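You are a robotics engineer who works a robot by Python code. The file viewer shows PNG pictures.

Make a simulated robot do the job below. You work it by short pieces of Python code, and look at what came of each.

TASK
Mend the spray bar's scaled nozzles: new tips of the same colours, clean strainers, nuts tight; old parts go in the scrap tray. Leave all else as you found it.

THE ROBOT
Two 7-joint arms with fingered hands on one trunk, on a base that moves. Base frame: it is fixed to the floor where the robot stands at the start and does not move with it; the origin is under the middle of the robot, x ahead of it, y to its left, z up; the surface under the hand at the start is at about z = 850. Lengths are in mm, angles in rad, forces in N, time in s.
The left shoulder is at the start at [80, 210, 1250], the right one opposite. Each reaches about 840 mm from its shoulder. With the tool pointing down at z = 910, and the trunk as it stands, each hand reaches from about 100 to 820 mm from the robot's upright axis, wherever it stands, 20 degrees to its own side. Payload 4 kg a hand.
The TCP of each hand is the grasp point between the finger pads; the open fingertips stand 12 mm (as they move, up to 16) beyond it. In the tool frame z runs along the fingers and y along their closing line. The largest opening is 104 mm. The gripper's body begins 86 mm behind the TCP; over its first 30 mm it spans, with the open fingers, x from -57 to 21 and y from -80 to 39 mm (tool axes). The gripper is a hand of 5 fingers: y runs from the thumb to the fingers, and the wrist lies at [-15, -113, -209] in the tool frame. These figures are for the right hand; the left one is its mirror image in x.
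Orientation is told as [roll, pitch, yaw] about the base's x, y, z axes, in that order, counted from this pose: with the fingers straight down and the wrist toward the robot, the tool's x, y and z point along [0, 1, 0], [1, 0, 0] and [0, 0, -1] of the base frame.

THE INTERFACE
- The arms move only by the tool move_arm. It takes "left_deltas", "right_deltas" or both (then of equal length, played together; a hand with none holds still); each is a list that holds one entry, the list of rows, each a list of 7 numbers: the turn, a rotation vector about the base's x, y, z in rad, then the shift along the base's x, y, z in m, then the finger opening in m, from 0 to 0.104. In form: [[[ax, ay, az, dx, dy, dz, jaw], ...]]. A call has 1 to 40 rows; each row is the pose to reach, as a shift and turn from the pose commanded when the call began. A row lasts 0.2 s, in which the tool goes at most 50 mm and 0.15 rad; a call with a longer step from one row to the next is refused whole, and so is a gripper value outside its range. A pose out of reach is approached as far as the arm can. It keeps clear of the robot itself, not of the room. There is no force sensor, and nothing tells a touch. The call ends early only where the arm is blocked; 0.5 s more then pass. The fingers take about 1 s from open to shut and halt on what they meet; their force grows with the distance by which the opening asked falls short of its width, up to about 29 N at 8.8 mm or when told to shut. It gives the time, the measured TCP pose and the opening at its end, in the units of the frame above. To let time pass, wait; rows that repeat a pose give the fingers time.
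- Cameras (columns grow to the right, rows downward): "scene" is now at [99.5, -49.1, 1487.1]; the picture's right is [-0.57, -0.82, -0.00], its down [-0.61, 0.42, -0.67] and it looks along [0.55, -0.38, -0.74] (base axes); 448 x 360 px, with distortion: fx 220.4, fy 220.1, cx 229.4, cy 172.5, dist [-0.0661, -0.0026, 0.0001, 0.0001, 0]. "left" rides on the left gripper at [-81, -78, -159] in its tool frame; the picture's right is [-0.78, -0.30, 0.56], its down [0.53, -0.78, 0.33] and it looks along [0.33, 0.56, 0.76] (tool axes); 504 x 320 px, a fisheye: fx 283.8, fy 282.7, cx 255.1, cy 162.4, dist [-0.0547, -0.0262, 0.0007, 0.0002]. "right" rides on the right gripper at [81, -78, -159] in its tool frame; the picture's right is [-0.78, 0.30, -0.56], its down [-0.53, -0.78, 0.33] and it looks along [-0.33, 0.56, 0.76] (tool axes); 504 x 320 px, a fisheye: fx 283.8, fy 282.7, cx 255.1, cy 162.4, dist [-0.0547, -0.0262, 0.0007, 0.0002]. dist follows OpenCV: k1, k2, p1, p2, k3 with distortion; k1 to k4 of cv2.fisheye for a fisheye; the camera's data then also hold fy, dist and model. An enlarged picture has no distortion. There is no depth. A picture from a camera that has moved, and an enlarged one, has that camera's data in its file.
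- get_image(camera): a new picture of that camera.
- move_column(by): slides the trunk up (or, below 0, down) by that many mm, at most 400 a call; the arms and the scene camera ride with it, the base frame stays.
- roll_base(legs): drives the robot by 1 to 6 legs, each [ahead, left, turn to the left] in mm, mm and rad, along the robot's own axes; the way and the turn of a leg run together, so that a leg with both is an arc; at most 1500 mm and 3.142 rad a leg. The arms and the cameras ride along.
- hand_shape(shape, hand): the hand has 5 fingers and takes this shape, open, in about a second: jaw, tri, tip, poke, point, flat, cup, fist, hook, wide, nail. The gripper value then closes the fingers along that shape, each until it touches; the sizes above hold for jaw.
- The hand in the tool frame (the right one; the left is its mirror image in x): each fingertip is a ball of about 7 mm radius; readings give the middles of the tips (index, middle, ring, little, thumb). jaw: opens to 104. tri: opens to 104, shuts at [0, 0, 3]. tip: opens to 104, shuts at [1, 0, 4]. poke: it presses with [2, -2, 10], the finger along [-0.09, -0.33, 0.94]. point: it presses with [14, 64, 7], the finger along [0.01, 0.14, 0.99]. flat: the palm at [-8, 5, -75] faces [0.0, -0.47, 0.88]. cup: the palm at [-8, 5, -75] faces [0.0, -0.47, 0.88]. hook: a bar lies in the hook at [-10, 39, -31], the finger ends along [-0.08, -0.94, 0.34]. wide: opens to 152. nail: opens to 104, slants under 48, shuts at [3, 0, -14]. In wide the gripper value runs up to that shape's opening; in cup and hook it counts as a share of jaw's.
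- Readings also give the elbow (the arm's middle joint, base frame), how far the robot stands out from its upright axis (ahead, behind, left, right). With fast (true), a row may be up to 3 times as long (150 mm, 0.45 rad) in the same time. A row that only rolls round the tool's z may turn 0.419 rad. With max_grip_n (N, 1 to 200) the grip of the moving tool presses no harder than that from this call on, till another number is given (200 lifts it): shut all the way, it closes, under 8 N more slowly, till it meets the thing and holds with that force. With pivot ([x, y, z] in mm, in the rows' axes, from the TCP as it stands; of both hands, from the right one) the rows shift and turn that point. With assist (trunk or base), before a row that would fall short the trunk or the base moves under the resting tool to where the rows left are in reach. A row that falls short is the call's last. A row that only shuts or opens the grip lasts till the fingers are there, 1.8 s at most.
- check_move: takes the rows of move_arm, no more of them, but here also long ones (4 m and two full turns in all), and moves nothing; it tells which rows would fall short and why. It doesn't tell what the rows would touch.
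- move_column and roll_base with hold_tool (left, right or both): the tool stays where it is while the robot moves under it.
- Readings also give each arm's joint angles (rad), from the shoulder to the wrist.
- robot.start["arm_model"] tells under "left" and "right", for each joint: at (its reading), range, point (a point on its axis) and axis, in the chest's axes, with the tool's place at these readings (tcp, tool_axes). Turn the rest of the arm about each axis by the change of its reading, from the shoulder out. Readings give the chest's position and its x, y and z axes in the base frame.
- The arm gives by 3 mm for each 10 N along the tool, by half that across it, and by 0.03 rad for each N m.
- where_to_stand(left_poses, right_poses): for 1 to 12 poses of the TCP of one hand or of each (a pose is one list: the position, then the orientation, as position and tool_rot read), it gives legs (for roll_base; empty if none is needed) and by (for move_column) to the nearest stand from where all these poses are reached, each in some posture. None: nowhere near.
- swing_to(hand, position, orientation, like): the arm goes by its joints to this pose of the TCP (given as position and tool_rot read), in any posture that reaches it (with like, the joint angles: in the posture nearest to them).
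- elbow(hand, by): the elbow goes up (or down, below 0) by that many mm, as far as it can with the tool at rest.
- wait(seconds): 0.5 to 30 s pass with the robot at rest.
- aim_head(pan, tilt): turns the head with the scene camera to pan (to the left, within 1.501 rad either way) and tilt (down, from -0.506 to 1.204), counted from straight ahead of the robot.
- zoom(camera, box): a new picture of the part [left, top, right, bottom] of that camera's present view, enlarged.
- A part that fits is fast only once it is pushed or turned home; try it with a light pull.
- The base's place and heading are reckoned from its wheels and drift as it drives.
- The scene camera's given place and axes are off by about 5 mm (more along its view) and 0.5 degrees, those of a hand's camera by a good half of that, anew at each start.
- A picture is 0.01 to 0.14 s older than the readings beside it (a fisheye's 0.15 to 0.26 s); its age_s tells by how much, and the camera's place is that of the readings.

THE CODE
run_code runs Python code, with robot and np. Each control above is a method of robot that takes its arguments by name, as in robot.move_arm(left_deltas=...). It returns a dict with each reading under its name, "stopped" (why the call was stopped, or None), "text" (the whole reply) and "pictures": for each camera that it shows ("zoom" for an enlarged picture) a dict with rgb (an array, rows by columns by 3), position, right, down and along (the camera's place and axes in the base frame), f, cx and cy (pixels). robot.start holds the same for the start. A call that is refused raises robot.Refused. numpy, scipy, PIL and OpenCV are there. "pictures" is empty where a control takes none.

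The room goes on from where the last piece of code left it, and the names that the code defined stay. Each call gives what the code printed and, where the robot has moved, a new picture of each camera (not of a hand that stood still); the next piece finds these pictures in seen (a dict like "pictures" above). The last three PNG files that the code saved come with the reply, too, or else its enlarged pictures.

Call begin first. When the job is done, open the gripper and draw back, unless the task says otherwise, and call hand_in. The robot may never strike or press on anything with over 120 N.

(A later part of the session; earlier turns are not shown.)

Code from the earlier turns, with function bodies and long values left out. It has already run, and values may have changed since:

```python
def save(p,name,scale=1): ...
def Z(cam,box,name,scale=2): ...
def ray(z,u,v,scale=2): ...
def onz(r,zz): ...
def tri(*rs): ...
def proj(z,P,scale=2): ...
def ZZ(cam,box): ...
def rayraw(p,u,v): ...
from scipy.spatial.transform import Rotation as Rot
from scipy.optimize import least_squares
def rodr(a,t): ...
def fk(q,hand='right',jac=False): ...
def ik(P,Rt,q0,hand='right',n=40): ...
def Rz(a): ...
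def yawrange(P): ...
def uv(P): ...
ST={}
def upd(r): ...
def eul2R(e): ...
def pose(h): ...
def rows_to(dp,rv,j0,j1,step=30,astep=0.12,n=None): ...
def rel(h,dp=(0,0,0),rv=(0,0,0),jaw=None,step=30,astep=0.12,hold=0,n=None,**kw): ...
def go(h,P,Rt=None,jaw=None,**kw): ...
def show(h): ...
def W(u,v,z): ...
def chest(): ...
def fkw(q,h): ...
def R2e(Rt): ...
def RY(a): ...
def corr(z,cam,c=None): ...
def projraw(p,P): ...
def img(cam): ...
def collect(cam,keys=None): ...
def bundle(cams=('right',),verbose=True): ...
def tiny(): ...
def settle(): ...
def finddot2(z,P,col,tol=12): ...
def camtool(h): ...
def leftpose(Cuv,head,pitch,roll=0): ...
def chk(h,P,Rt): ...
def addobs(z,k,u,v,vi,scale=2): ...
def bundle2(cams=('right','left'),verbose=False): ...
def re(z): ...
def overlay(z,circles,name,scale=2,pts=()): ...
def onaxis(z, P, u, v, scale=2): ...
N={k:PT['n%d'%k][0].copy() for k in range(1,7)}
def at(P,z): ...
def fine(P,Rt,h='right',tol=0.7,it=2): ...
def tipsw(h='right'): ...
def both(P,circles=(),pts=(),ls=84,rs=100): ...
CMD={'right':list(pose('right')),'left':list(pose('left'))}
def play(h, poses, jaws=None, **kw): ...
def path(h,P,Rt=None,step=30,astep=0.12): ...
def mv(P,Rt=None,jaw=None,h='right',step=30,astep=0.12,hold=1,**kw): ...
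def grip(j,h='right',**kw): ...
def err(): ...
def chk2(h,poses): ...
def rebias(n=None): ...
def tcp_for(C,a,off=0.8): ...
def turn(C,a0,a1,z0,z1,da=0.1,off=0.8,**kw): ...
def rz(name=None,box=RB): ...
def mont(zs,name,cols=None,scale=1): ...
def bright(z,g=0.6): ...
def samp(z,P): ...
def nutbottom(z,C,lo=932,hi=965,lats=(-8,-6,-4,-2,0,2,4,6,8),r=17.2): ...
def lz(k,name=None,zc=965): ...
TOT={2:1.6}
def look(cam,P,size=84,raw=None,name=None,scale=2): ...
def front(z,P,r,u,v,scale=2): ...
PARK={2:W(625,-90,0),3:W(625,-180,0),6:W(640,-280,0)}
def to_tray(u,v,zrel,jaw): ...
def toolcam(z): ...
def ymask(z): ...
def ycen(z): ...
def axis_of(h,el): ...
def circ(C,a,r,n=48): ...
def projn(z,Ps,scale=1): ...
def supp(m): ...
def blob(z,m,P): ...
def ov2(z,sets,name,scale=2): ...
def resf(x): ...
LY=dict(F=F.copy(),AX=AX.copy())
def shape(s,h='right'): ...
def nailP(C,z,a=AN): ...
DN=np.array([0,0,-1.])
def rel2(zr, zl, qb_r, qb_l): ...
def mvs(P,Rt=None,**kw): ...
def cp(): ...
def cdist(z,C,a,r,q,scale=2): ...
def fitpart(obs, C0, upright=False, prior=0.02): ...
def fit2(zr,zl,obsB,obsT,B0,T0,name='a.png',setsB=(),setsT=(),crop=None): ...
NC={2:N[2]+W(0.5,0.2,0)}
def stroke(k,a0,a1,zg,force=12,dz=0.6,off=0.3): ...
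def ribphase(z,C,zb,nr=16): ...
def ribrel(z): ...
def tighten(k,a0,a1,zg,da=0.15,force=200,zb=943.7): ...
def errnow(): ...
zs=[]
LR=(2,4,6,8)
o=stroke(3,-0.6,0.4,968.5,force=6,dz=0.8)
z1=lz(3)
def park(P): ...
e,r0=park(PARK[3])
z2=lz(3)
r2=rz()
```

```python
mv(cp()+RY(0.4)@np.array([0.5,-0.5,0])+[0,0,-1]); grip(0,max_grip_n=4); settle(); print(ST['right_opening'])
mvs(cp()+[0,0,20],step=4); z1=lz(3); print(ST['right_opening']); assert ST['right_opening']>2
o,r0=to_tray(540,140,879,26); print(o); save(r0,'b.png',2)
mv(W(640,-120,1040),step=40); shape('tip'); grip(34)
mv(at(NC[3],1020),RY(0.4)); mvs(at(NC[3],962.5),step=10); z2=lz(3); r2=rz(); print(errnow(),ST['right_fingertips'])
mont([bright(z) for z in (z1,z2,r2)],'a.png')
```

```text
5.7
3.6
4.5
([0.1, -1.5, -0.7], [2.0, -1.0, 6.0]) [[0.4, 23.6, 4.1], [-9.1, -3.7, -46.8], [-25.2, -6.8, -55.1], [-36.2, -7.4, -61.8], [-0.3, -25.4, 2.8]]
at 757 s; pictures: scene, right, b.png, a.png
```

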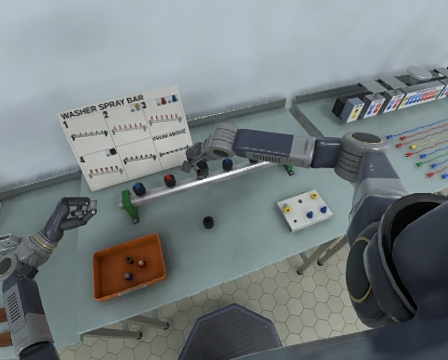

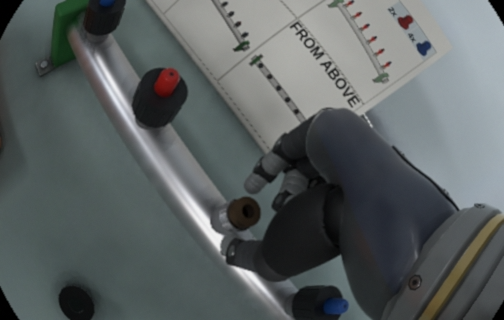

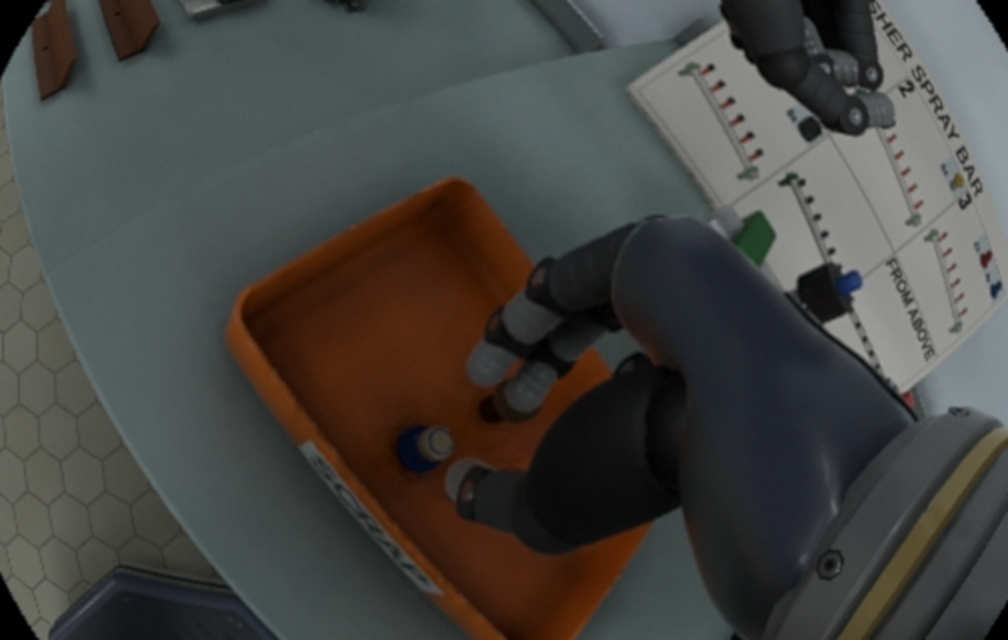

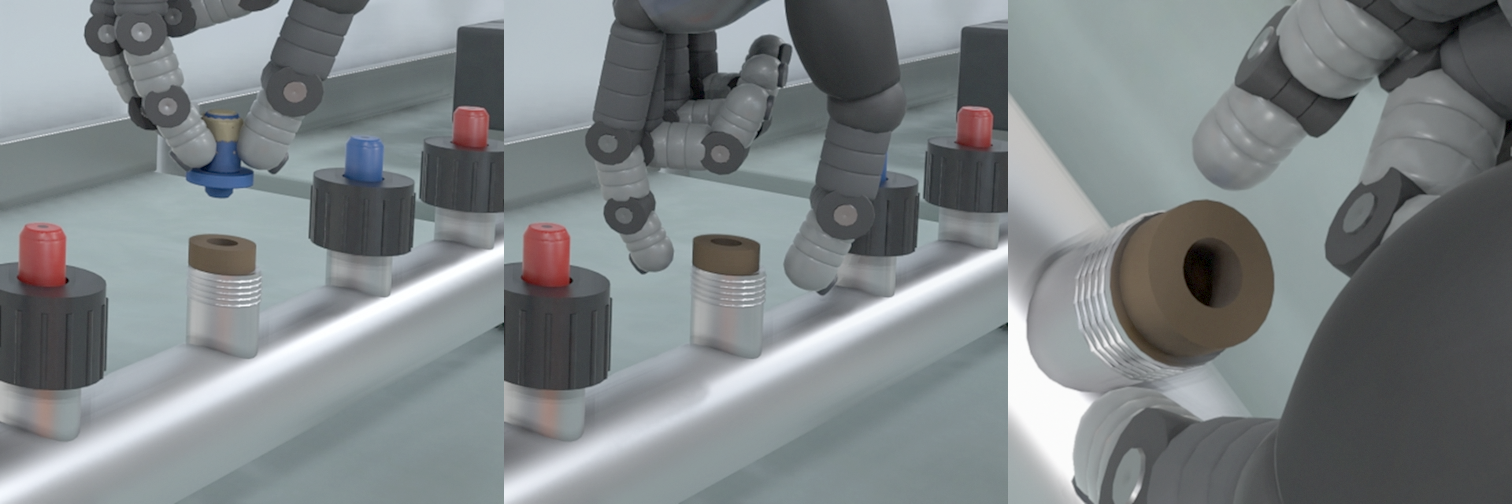

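```python
grip(0,max_grip_n=3); settle(); print(ST['right_opening'],ST['right_fingertips']); rs=[rz()]; zs=[lz(3)]
mvs(cp()+[0,0,10],step=4); rs.append(rz()); zs.append(lz(3)); print(ST['right_opening'],ST['right_fingertips'])
robot.wait(seconds=12); settle(); rs.append(rz()); zs.append(lz(3)); print(ST['right_opening'],ST['right_fingertips'])
mont([bright(z) for z in rs+zs],'a.png')
```

```text
16.9 [[1.6, 15.3, 4.2], [-8.9, -3.7, -52.0], [-24.7, -6.0, -61.3], [-37.5, -7.1, -66.7], [0.3, -16.0, 2.4]]
17.1 [[0.9, 12.9, 3.4], [-8.7, -2.1, -53.4], [-24.7, -6.0, -61.3], [-37.5, -7.1, -66.7], [0.3, -16.0, 2.4]]
17.1 [[0.9, 12.9, 3.4], [-8.7, -2.1, -53.4], [-24.7, -6.0, -61.3], [-37.5, -7.1, -66.7], [0.3, -16.0, 2.4]]
at 773 s; pictures: scene, right, a.png
```

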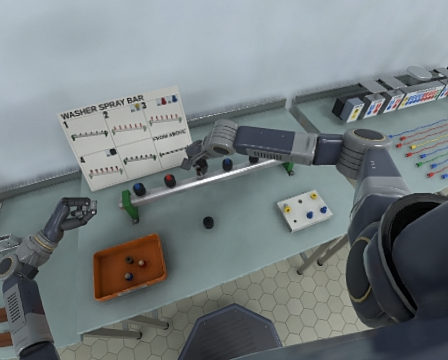

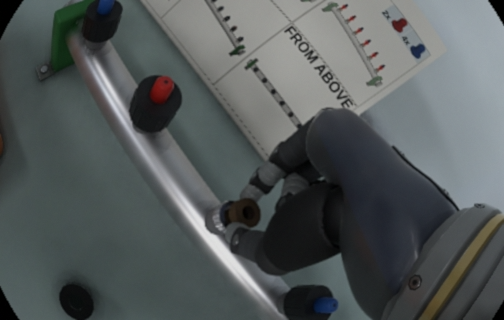

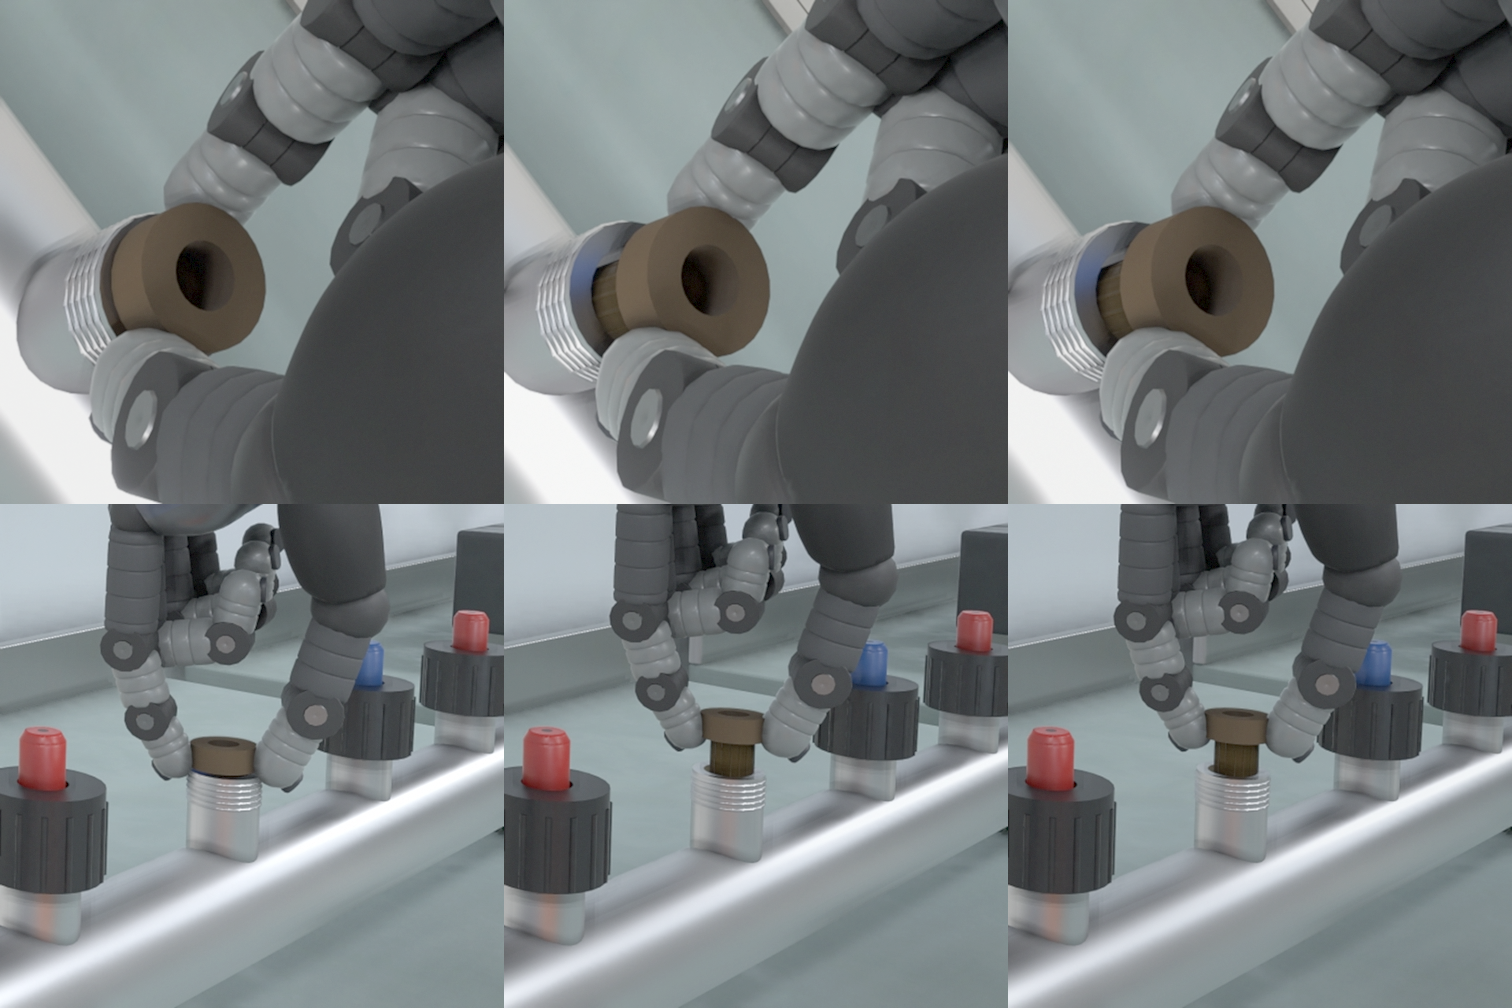

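```python
mvs(cp()+[0,0,26],step=4); z1=lz(3); REF_TIP=rz(); print(ST['right_opening']); assert ST['right_opening']>10
o,r0=to_tray(590,68,884,30); print(o); save(r0,'b.png',2)
mv(W(620,-250,1020),step=40); settle()
zA=look('left',LY['F'],42); mont([bright(z1),bright(REF_TIP),ov2(zA,[circ(LY['F'],LY['AX'],10.3)],None,1)],'a.png')
HD=-0.28; EL=-0.28; AX=axis_of(HD,EL); G=LY['F']+AX*4.1
def Rgrasp(beta):
    R_=RY(HD+np.pi/2); y=R_[:,1]; 
    Rb=rodr(y,beta)@R_
    if (Rb[:,2]@AX)<(R_[:,2]@AX): Rb=rodr(y,-beta)@R_
    return Rb
for b in (0.5,0.65,0.8,0.95):
    Rg=Rgrasp(b); Pg=G-Rg@np.array([0.3,0,3.3])
    print('beta',b,'axis in tool',Rg.T@AX,'wrist',uv(Pg+Rg@[-15,-113,-209]),'cam',uv(Pg+Rg@[81,-78,-159]))
    chk2('right',path('right',Pg+[0,0,90],Rg,step=50,astep=0.15)+[(Pg+[0,0,45],Rg),(Pg,Rg)])
```

```text
17.1
17.1
beta 0.5 axis in tool [-0.71  0.    0.7 ] wrist [ 446.33 -476.43 1081.73] cam [ 398.07 -426.13  991.83]
every row is in reach
right fingertips at the last pose, as now bent (base frame): [[376.0, -566.0, 888.0], [347.0, -576.0, 938.0], [353.0, -585.0, 952.0], [357.0, -590.0, 963.0], [348.0, -600.0, 889.0]]
beta 0.65 axis in tool [-0.6  0.   0.8] wrist [ 419.47 -468.7  1066.36] cam [ 384.78 -422.31  968.45]
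every row is in reach
right fingertips at the last pose, as now bent (base frame): [[376.0, -567.0, 888.0], [341.0, -571.0, 935.0], [346.0, -579.0, 950.0], [349.0, -583.0, 963.0], [348.0, -600.0, 889.0]]
beta 0.8 axis in tool [-0.47  0.    0.88] wrist [ 395.12 -461.7  1046.97] cam [ 374.99 -419.49  943.27]
every row is in reach
right fingertips at the last pose, as now bent (base frame): [[376.0, -567.0, 888.0], [336.0, -567.0, 931.0], [339.0, -573.0, 947.0], [340.0, -576.0, 960.0], [348.0, -600.0, 889.0]]
beta 0.95 axis in tool [-0.33  0.    0.94] wrist [ 373.83 -455.58 1024.02] cam [ 368.93 -417.75  916.85]
every row is in reach
right fingertips at the last pose, as now bent (base frame): [[376.0, -567.0, 889.0], [331.0, -563.0, 926.0], [332.0, -568.0, 943.0], [332.0, -569.0, 956.0], [348.0, -600.0, 889.0]]
at 789 s; pictures: scene, right, b.png, a.png
```

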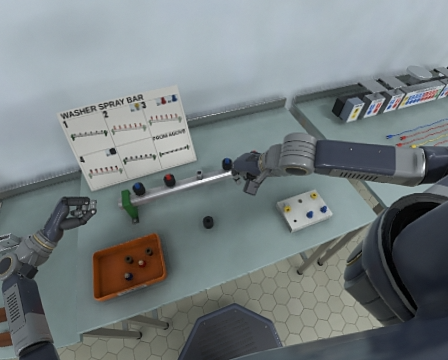

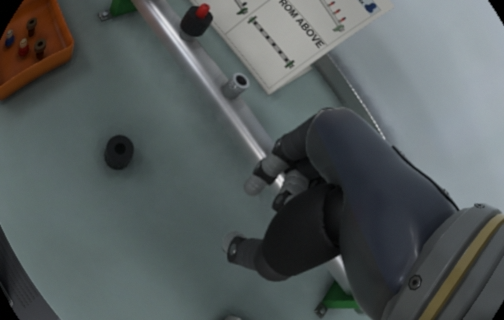

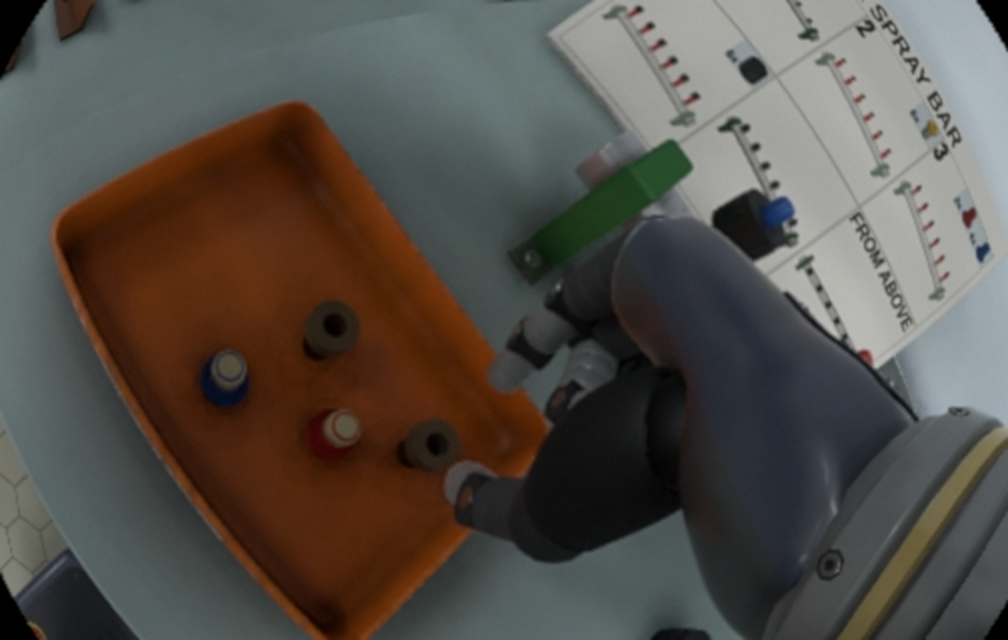

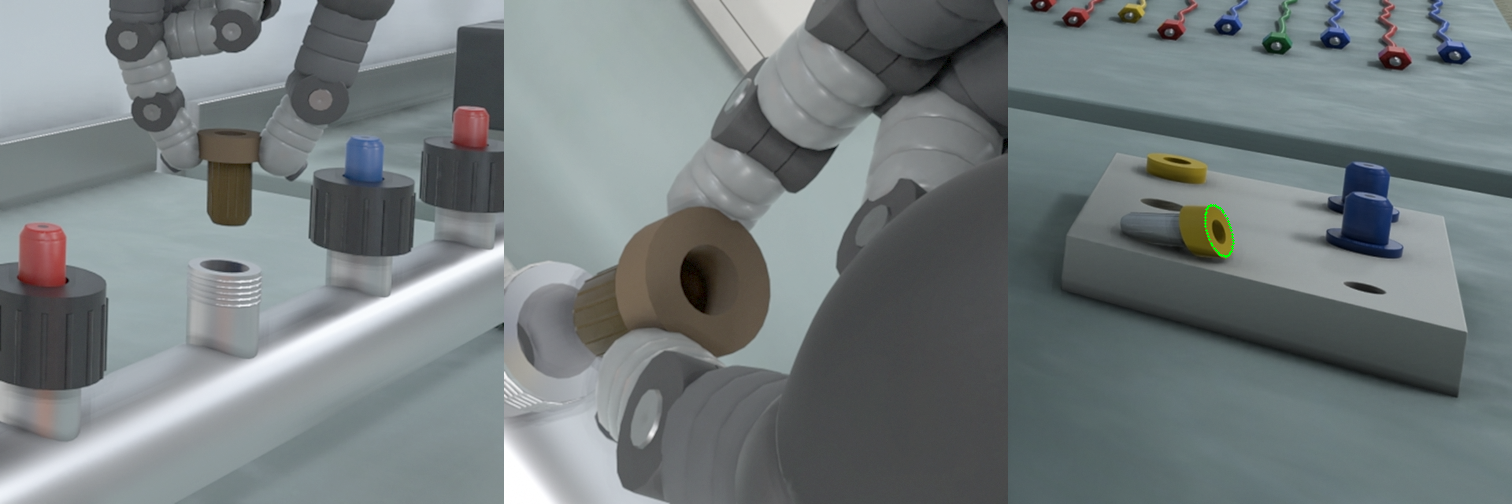

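```python
BETA=0.7; Rg=Rgrasp(BETA); Pg=G-Rg@np.array([0.3,0,3.3]); grip(34)
mv(Pg+[0,0,100],Rg,step=35); print(errnow(),ST['right_joint angles'],uv(np.array(ST['right_elbow'])))
mv(Pg-Rg[:,2]*55+[0,0,10],step=15); mvs(Pg-Rg[:,2]*30,step=10); print(errnow(),ST['right_joint angles'],uv(np.array(ST['right_elbow'])))
r1=rz('r.png',[188,172,272,256]); z1=look('left',G,42,name='l.png')
```

```text
([0.3, 0.1, 0.9], [4.0, -2.0, 6.0]) [1.684, 1.758, -2.409, 2.032, 0.494, 0.241, -0.264] [ 222.31 -560.44 1379.7 ]
([0.5, -0.3, 0.6], [3.0, 1.0, 4.0]) [1.742, 1.489, -2.515, 1.894, 0.386, 0.216, -0.396] [ 206.95 -565.72 1298.6 ]
at 795 s; pictures: scene, right, r.png, l.png
```

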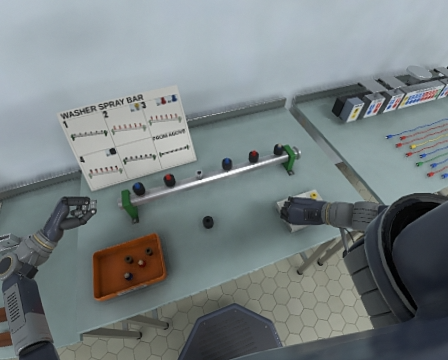

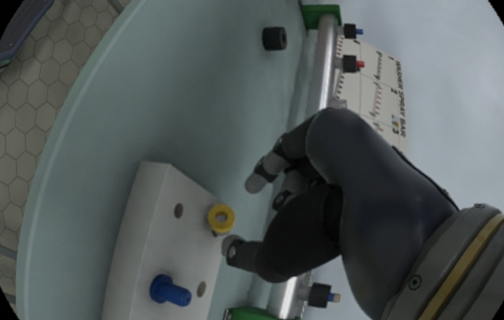

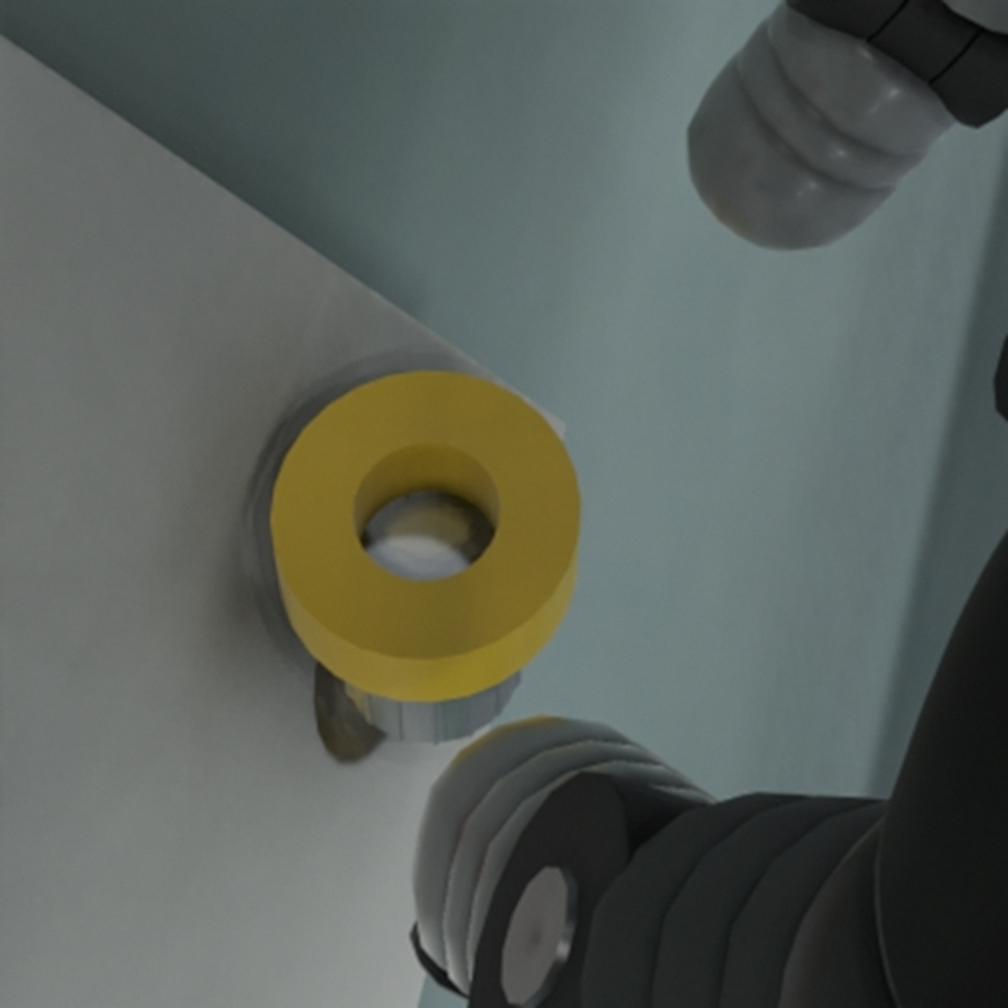

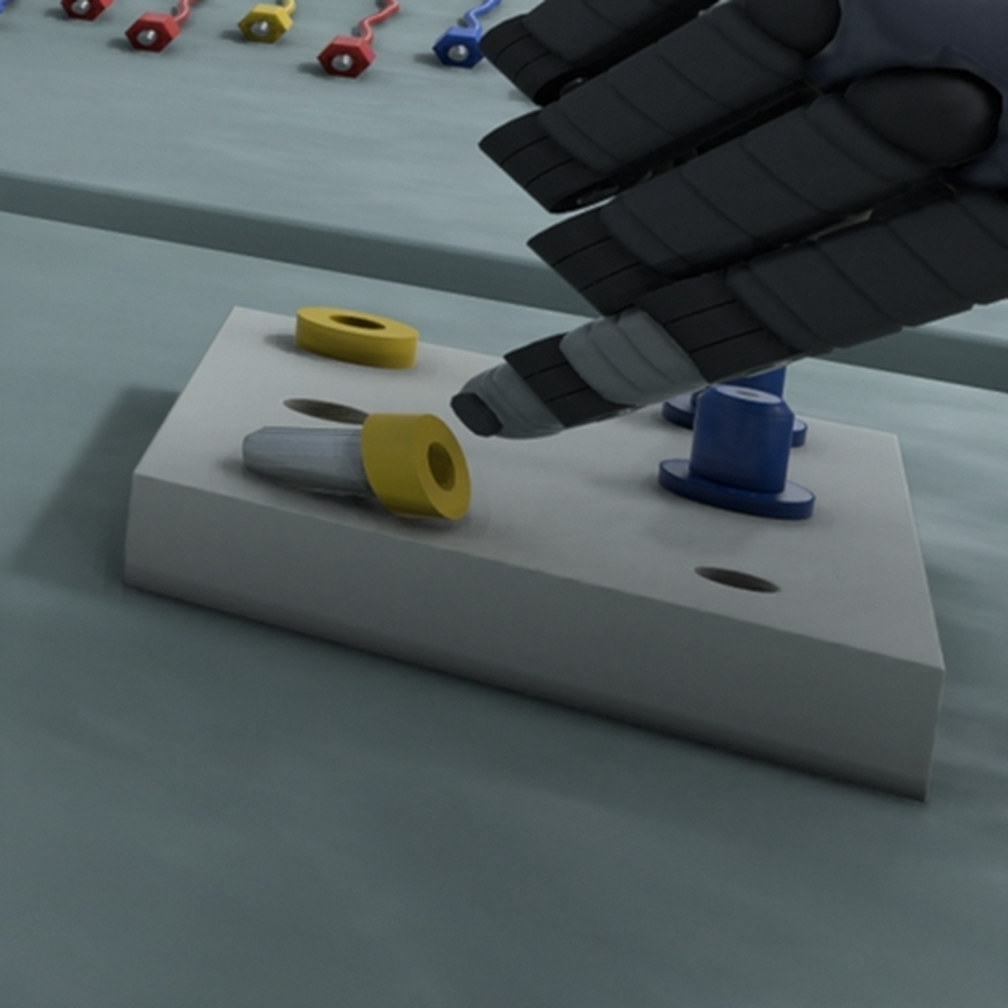

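```python
def fitfree(obs,F0,h0,e0):
    def f(x):
        a=axis_of(x[3]/100,x[4]/100); e=[]
        for z,s,r,q in obs: e+=cdist(z,x[:3]+a*s,a,r,q)
        return np.r_[e,(x[:3]-F0)*0.05]
    s=least_squares(f,np.r_[F0,h0*100,e0*100]); print('res',s.fun[:-3].round(0)); return s.x[:3],s.x[3]/100,s.x[4]/100
F2,h2,e2=fitfree([(r1,0,0,(426,513)),(r1,0,10.3,(272,520)),(r1,0,10.3,(580,505)),(r1,0,10.3,(425,371)),(r1,0,10.3,(425,658)),(r1,8.1,10.3,(430,701)),(r1,27,6.7,(430,744)),(r1,27,6.7,(521,675)),(r1,27,6.7,(365,715)),
 (z1,0,0,(441,465)),(z1,8.1,10.3,(362,440)),(z1,27,6.7,(262,428)),(z1,27,6.7,(270,485)),(z1,30,5,(242,450))],LY['F'],HD,EL)
print(uv(F2),h2,e2,uv(LY['F']))
a2=axis_of(h2,e2); sets=[circ(F2,a2,10.3),circ(F2+a2*8.1,a2,10.3),circ(F2+a2*27,a2,6.7),circ(F2+a2*30,a2,5)]
mont([ov2(r1,sets,None,2)[200:900,100:800],ov2(z1,sets,None,2)[200:900,100:800]],'a.png')
p,Rm=pose('right'); print('G in tool',Rm.T@(F2+4.05*a2-p))
tc=toolcam(r1); print('index ball',onz(ray(tc,792,148),3.8),ST['right_fingertips'])
```

```text
res [ 1. -1.  1.  2.  3.  0.  1.  1.  0.  0.  1.  1. -1. -1.  1.  1.]
[ 558.92 -391.12  888.69] -0.28761797507827247 -0.3207668542963998 [ 558.68 -391.16  889.22]
G in tool [ 1.42  0.08 34.03]
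index ball [ 1.25 24.85  3.8 ] [[-0.1, 23.7, 4.4], [-8.7, -4.2, -47.8], [-24.8, -7.1, -54.6], [-35.7, -7.5, -61.8], [-0.2, -25.2, 3.0]]
at 795 s; pictures: a.png
```

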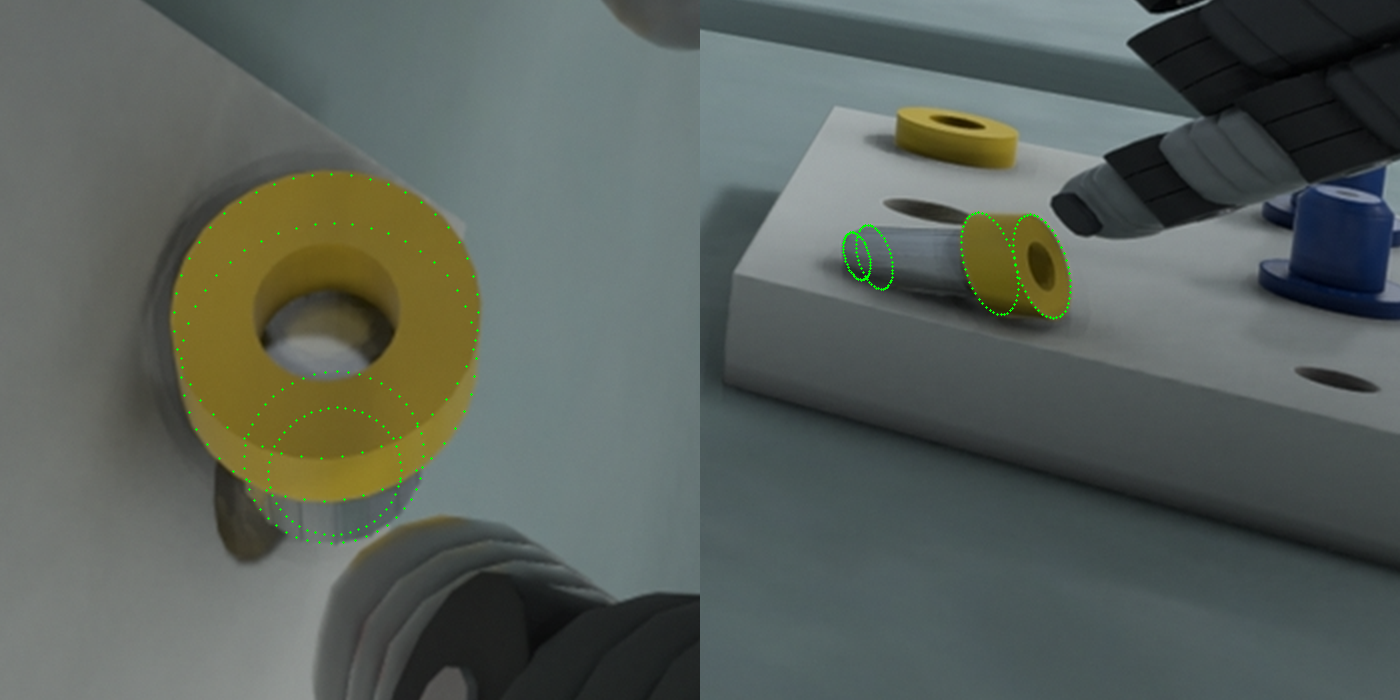

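```python
mvs(cp()+Rg@np.array([0.3,0,30.3]),step=6); print(errnow(),ST['right_fingertips'])
r1=rz('r.png'); z1=look('left',G,24,name='l.png')
overlay(z1,[],'l.png',pts=[F2+4.05*a2+Rg[:,1]*24])
```

```text
([-0.4, -0.4, 0.8], [3.0, 1.0, 4.0]) [[-0.1, 23.7, 4.4], [-8.7, -4.2, -47.8], [-24.8, -7.1, -54.6], [-35.7, -7.5, -61.8], [-0.2, -25.2, 3.0]]
at 797 s; pictures: scene, right, r.png, l.png
```

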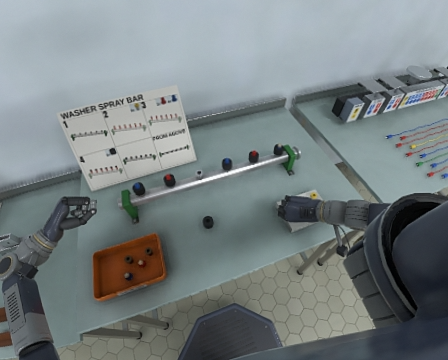

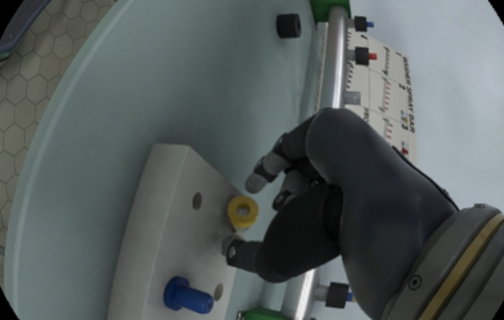

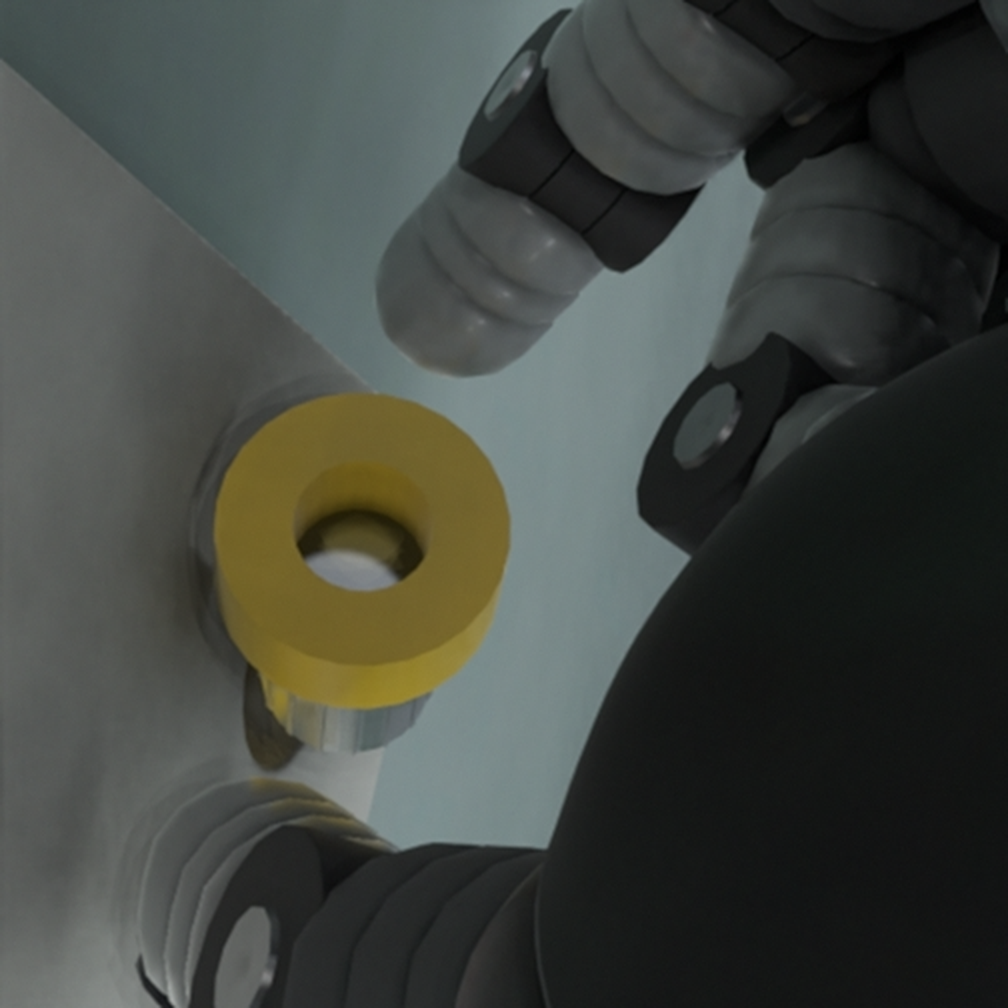

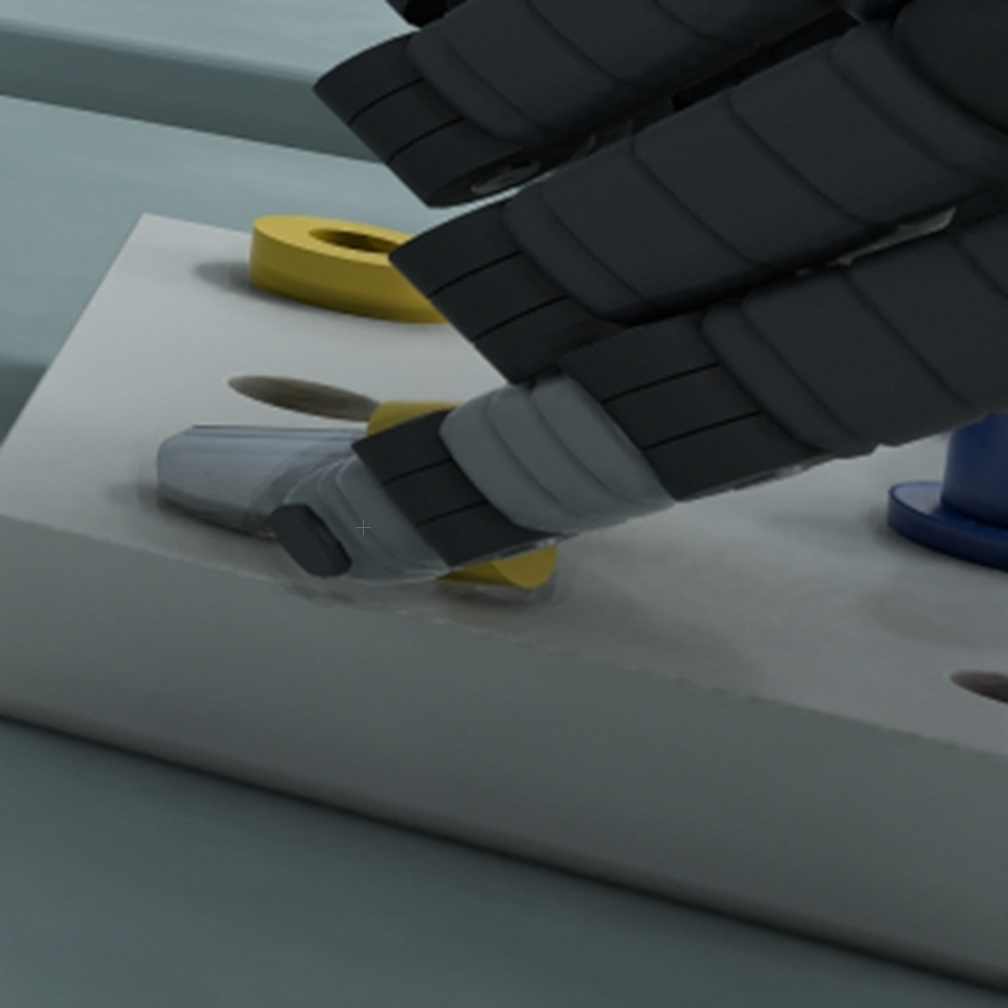

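```python
grip(0,max_grip_n=3); settle(); print(ST['right_opening'],ST['right_fingertips']); rs=[rz()]; zs=[look('left',G,30)]
mvs(cp()+[0,0,5],step=2.5); rs.append(rz()); zs.append(look('left',G,30)); print(ST['right_opening'])
robot.wait(seconds=6); settle(); rs.append(rz()); zs.append(look('left',G,30)); print(ST['right_opening'],[ycen(r) for r in rs])
mont([bright(z) for z in rs+zs],'a.png')
def Rins(yaw,atool):
    # tool orientation with the given yaw of the closing line that makes the tool-frame axis point straight down
    R_=RY(yaw); v=R_@atool; c=np.cross(v,DN); return Rot.from_rotvec(c/np.linalg.norm(c)*np.arccos(v@DN)).as_matrix()@R_
ATOOL=Rg.T@a2; print(ATOOL)
for yaw in (0.3,0.6,0.9):
    Ri=Rins(yaw,ATOOL); Pi=at(N[3],958)-Ri@[0.3,0,3.3]
    pts=[uv(Pi+Ri@np.array(q)-N[4]).round(0).tolist() for q in [(-25,30,-40),(-37,25,-50),(-37,-7,-60),(-58,20,-90),(-58,-30,-129)]]
    print(yaw,'rel n4',pts)
    chk2('right',path('right',W(600,-330,1030),Ri,step=50,astep=0.1)+[(Pi+[0,0,70],Ri),(Pi,Ri)])
```

```text
15.2 [[0.5, 13.6, 3.8], [-7.8, -3.0, -52.3], [-24.7, -5.6, -60.3], [-36.9, -8.2, -66.4], [0.2, -18.2, 2.6]]
15.2
16.0 [(np.float64(174.8), np.float64(287.5), 15145, np.int64(102), np.int64(247)), (np.float64(172.2), np.float64(291.2), 13627, np.int64(102), np.int64(247)), (np.float64(170.3), np.float64(291.9), 12494, np.int64(103), np.int64(247))]
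[-0.52 -0.01  0.85]
0.3 rel n4 [[43.0, 67.0, -5.0], [43.0, 50.0, -2.0], [13.0, 36.0, 6.0], [49.0, 12.0, 21.0], [7.0, -22.0, 54.0]]
right hand would fall short: row 13 (row 13: the arm would meet the robot's body; short by 10.0 mm and 0.105 rad; another posture of the arm reaches the last pose; with assist the robot looks for a place from which the rows are in reach)
right fingertips at the last pose, as now bent (base frame): [[655.0, -443.0, 958.0], [634.0, -477.0, 1002.0], [629.0, -496.0, 1000.0], [627.0, -509.0, 999.0], [624.0, -439.0, 959.0]]
0.6 rel n4 [[51.0, 80.0, -5.0], [55.0, 65.0, -2.0], [32.0, 42.0, 6.0], [73.0, 30.0, 21.0], [43.0, -15.0, 54.0]]
right hand would fall short: row 11 (row 11: the arm would meet the robot's body; short by 10.0 mm and 0.087 rad; another posture of the arm reaches the last pose; with assist the robot looks for a place from which the rows are in reach)
right fingertips at the last pose, as now bent (base frame): [[655.0, -439.0, 958.0], [645.0, -478.0, 1002.0], [646.0, -497.0, 1000.0], [647.0, -510.0, 999.0], [624.0, -444.0, 959.0]]
0.9 rel n4 [[55.0, 96.0, -5.0], [63.0, 82.0, -2.0], [48.0, 54.0, 6.0], [91.0, 54.0, 21.0], [75.0, 2.0, 54.0]]
right hand would fall short: row 9 (row 9: the arm would meet the robot's body; short by 10.0 mm and 0.087 rad; another posture of the arm reaches the last pose; with assist the robot looks for a place from which the rows are in reach)
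right fingertips at the last pose, as now bent (base frame): [[654.0, -435.0, 958.0], [656.0, -475.0, 1002.0], [662.0, -493.0, 1000.0], [667.0, -505.0, 999.0], [625.0, -450.0, 959.0]]
at 807 s; pictures: scene, right, a.png
```

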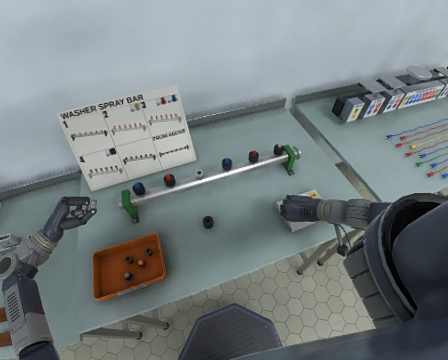

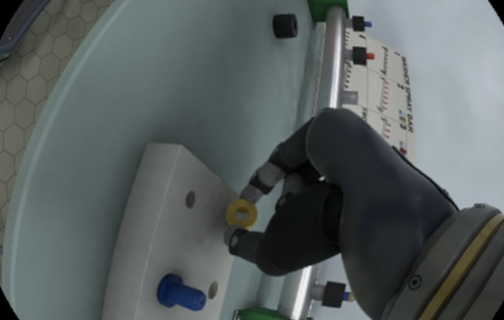

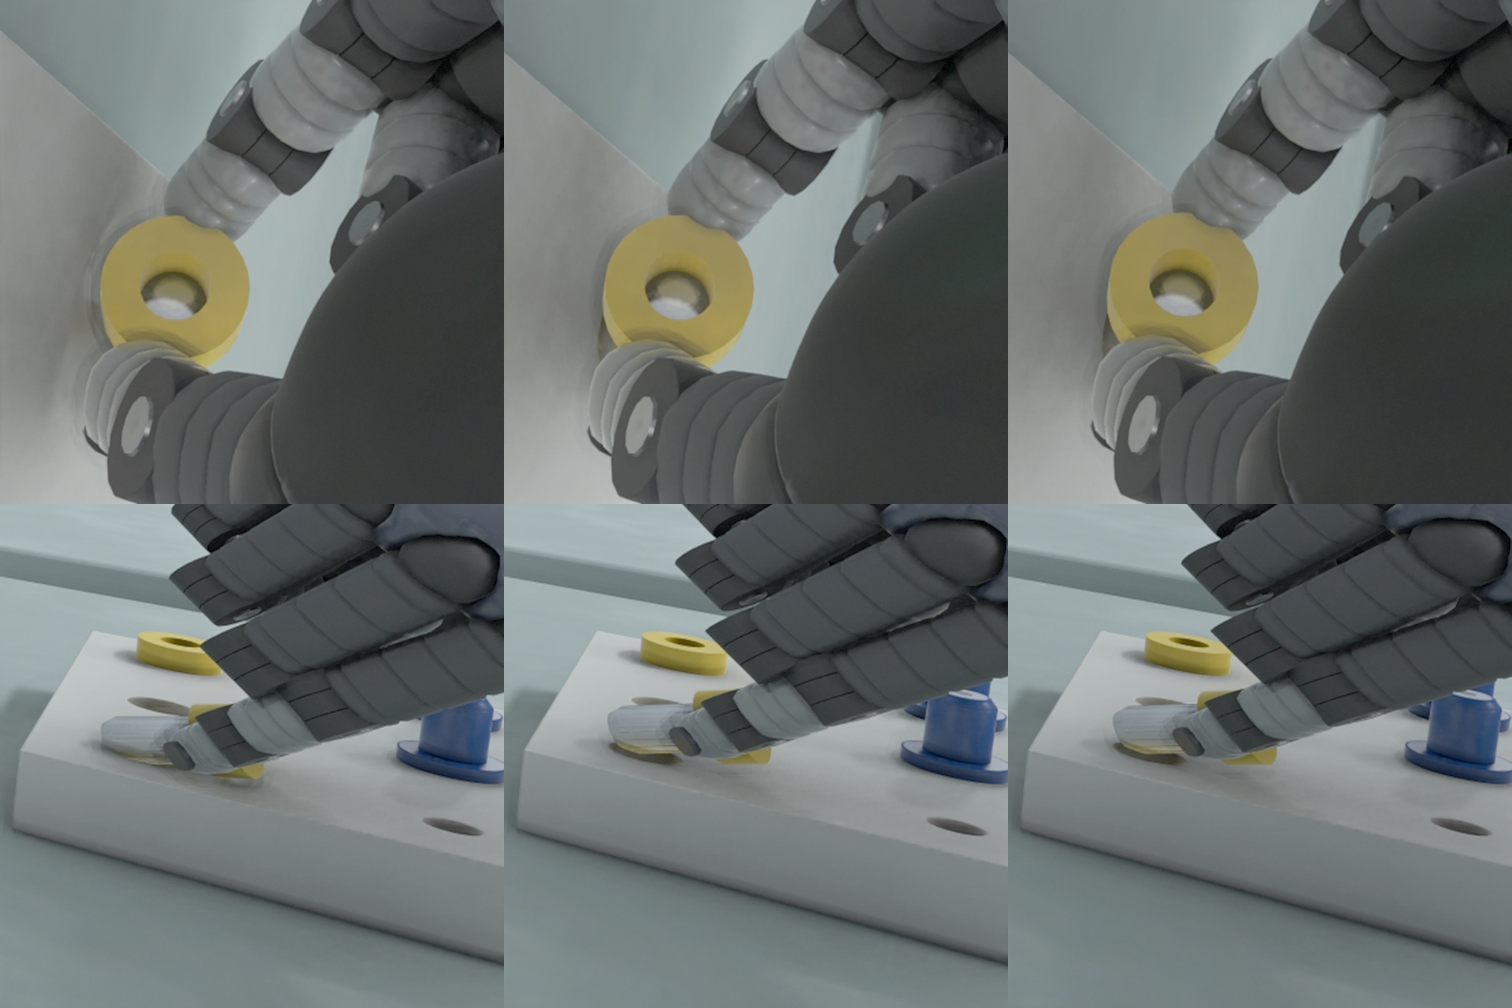

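```python
def chain(wps,step=35,astep=0.12,h='right'):
    c0=CMD[h]; out=[]
    for P,Rt in wps:
        out+=path(h,P,Rt,step,astep); CMD[h]=[np.array(P,float),Rt]
    CMD[h]=c0; return out
for yaw in (0.3,0.6):
    Ri=Rins(yaw,ATOOL); Pi=at(N[3],958)-Ri@[0.3,0,3.3]
    w=[(cp()+[0,0,90],Rg),(W(620,-250,1020),RY(0.4)),(W(680,-160,1040),Ri),(Pi+[0,0,70],Ri),(Pi,Ri)]
    ps=chain(w,50,0.12); print(len(ps)); chk2('right',ps)
```

```text
21
every row is in reach
right fingertips at the last pose, as now bent (base frame): [[655.0, -443.0, 958.0], [634.0, -477.0, 1002.0], [629.0, -496.0, 1000.0], [627.0, -509.0, 999.0], [624.0, -439.0, 959.0]]
21
every row is in reach
right fingertips at the last pose, as now bent (base frame): [[655.0, -439.0, 958.0], [645.0, -478.0, 1002.0], [646.0, -497.0, 1000.0], [647.0, -510.0, 999.0], [624.0, -444.0, 959.0]]
at 807 s; pictures: scene
```

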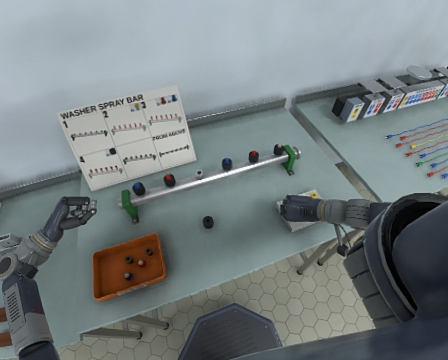

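```python
Ri=Rins(0.6,ATOOL); Pi=at(NC[3],958)-Ri@[0.3,-1.5,3.3]
mv(cp()+[0,0,90],Rg,step=20); print(ST['right_opening'])
mv(W(620,-250,1020),RY(0.4),step=25,astep=0.08); print(ST['right_opening'],errnow(),ST['right_joint angles'])
mv(W(680,-160,1040),Ri,step=25,astep=0.08); print(ST['right_opening'],errnow())
mv(Pi+[0,0,80],step=20); mvs(Pi+[0,0,34],step=10); print(ST['right_opening'],errnow(),ST['right_joint angles'])
r1=rz('r.png',[190,165,290,265]); z1=look('left',at(N[3],970),60,name='l.png')
```

```text
16.0
16.1 ([-0.4, -1.4, 0.3], [6.0, -1.0, 4.0]) [1.234, 1.395, -1.817, 2.107, 0.916, -0.899, 0.654]
17.0 ([0.4, -0.3, 1.4], [6.0, -2.0, 0.0])
17.0 ([0.9, 0.1, 0.0], [4.0, -3.0, -1.0]) [0.672, 1.161, -1.48, 1.1, 1.868, -0.929, -0.264]
at 817 s; pictures: scene, right, r.png, l.png
```

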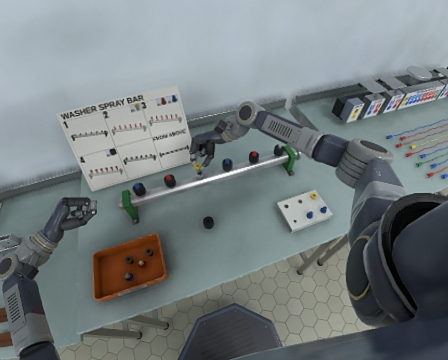

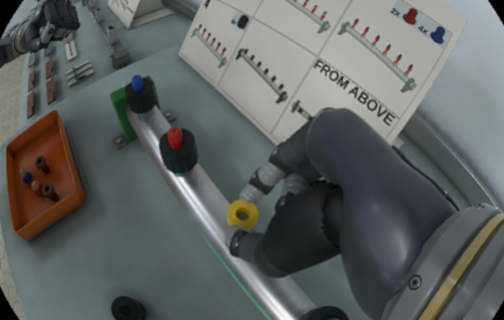

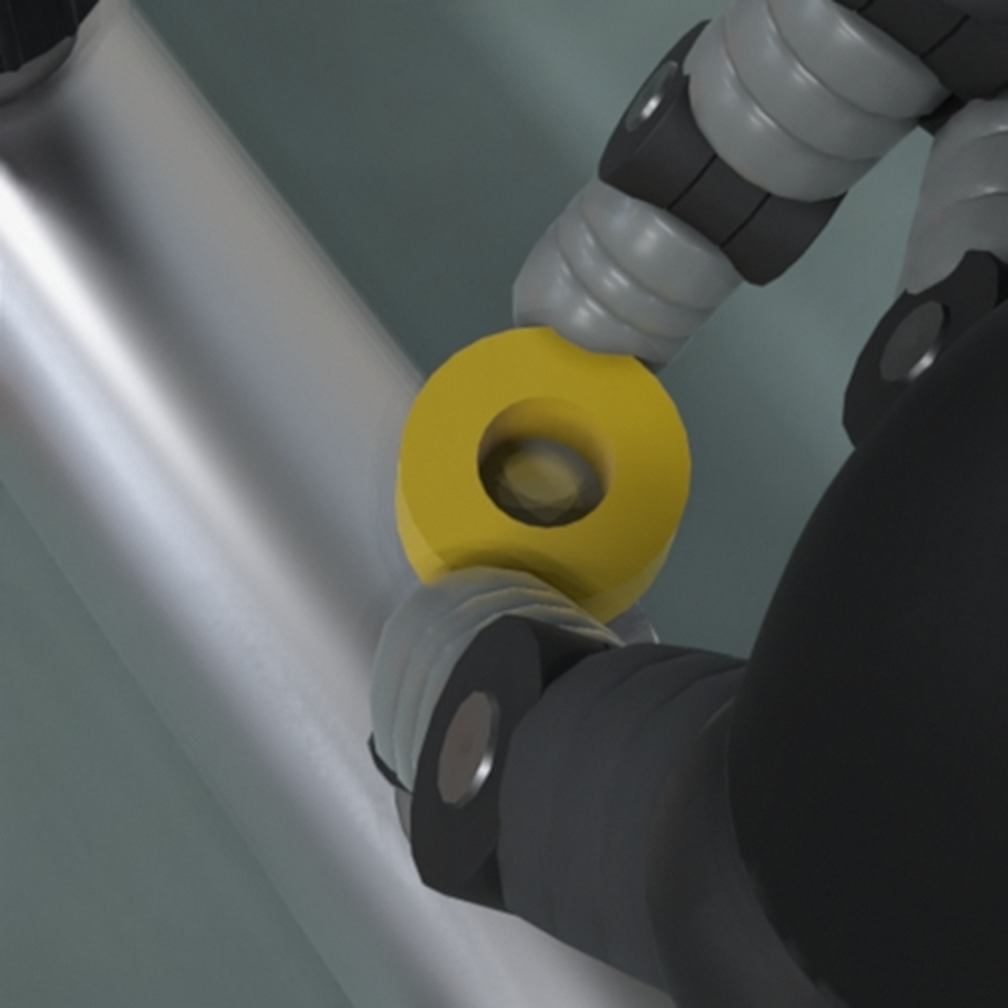

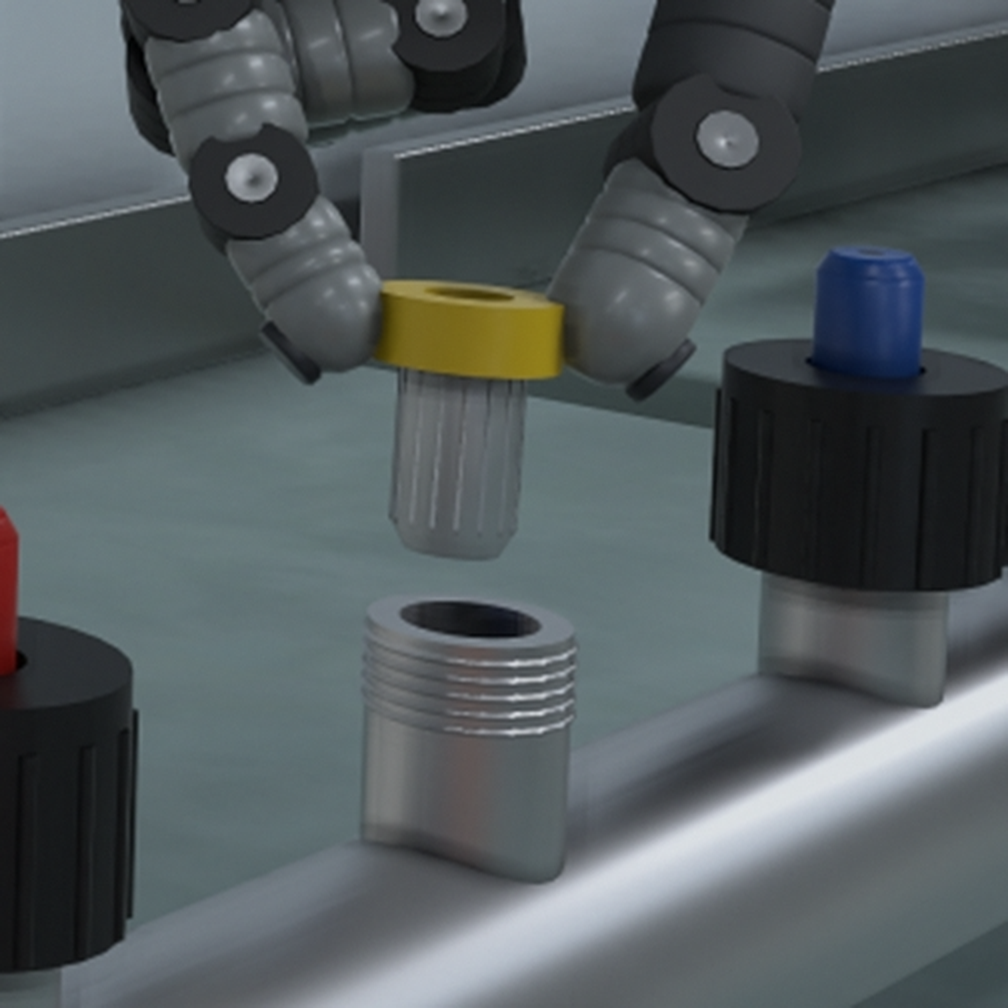

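```python
s1=look('scene',at(N[3],968),30,name='s.png'); print(s1['rgb'].shape,uv(s1['position']))
```

```text
(358, 448, 3) [ 299.57  -87.65 1542.2 ]
at 817 s; pictures: s.png
```

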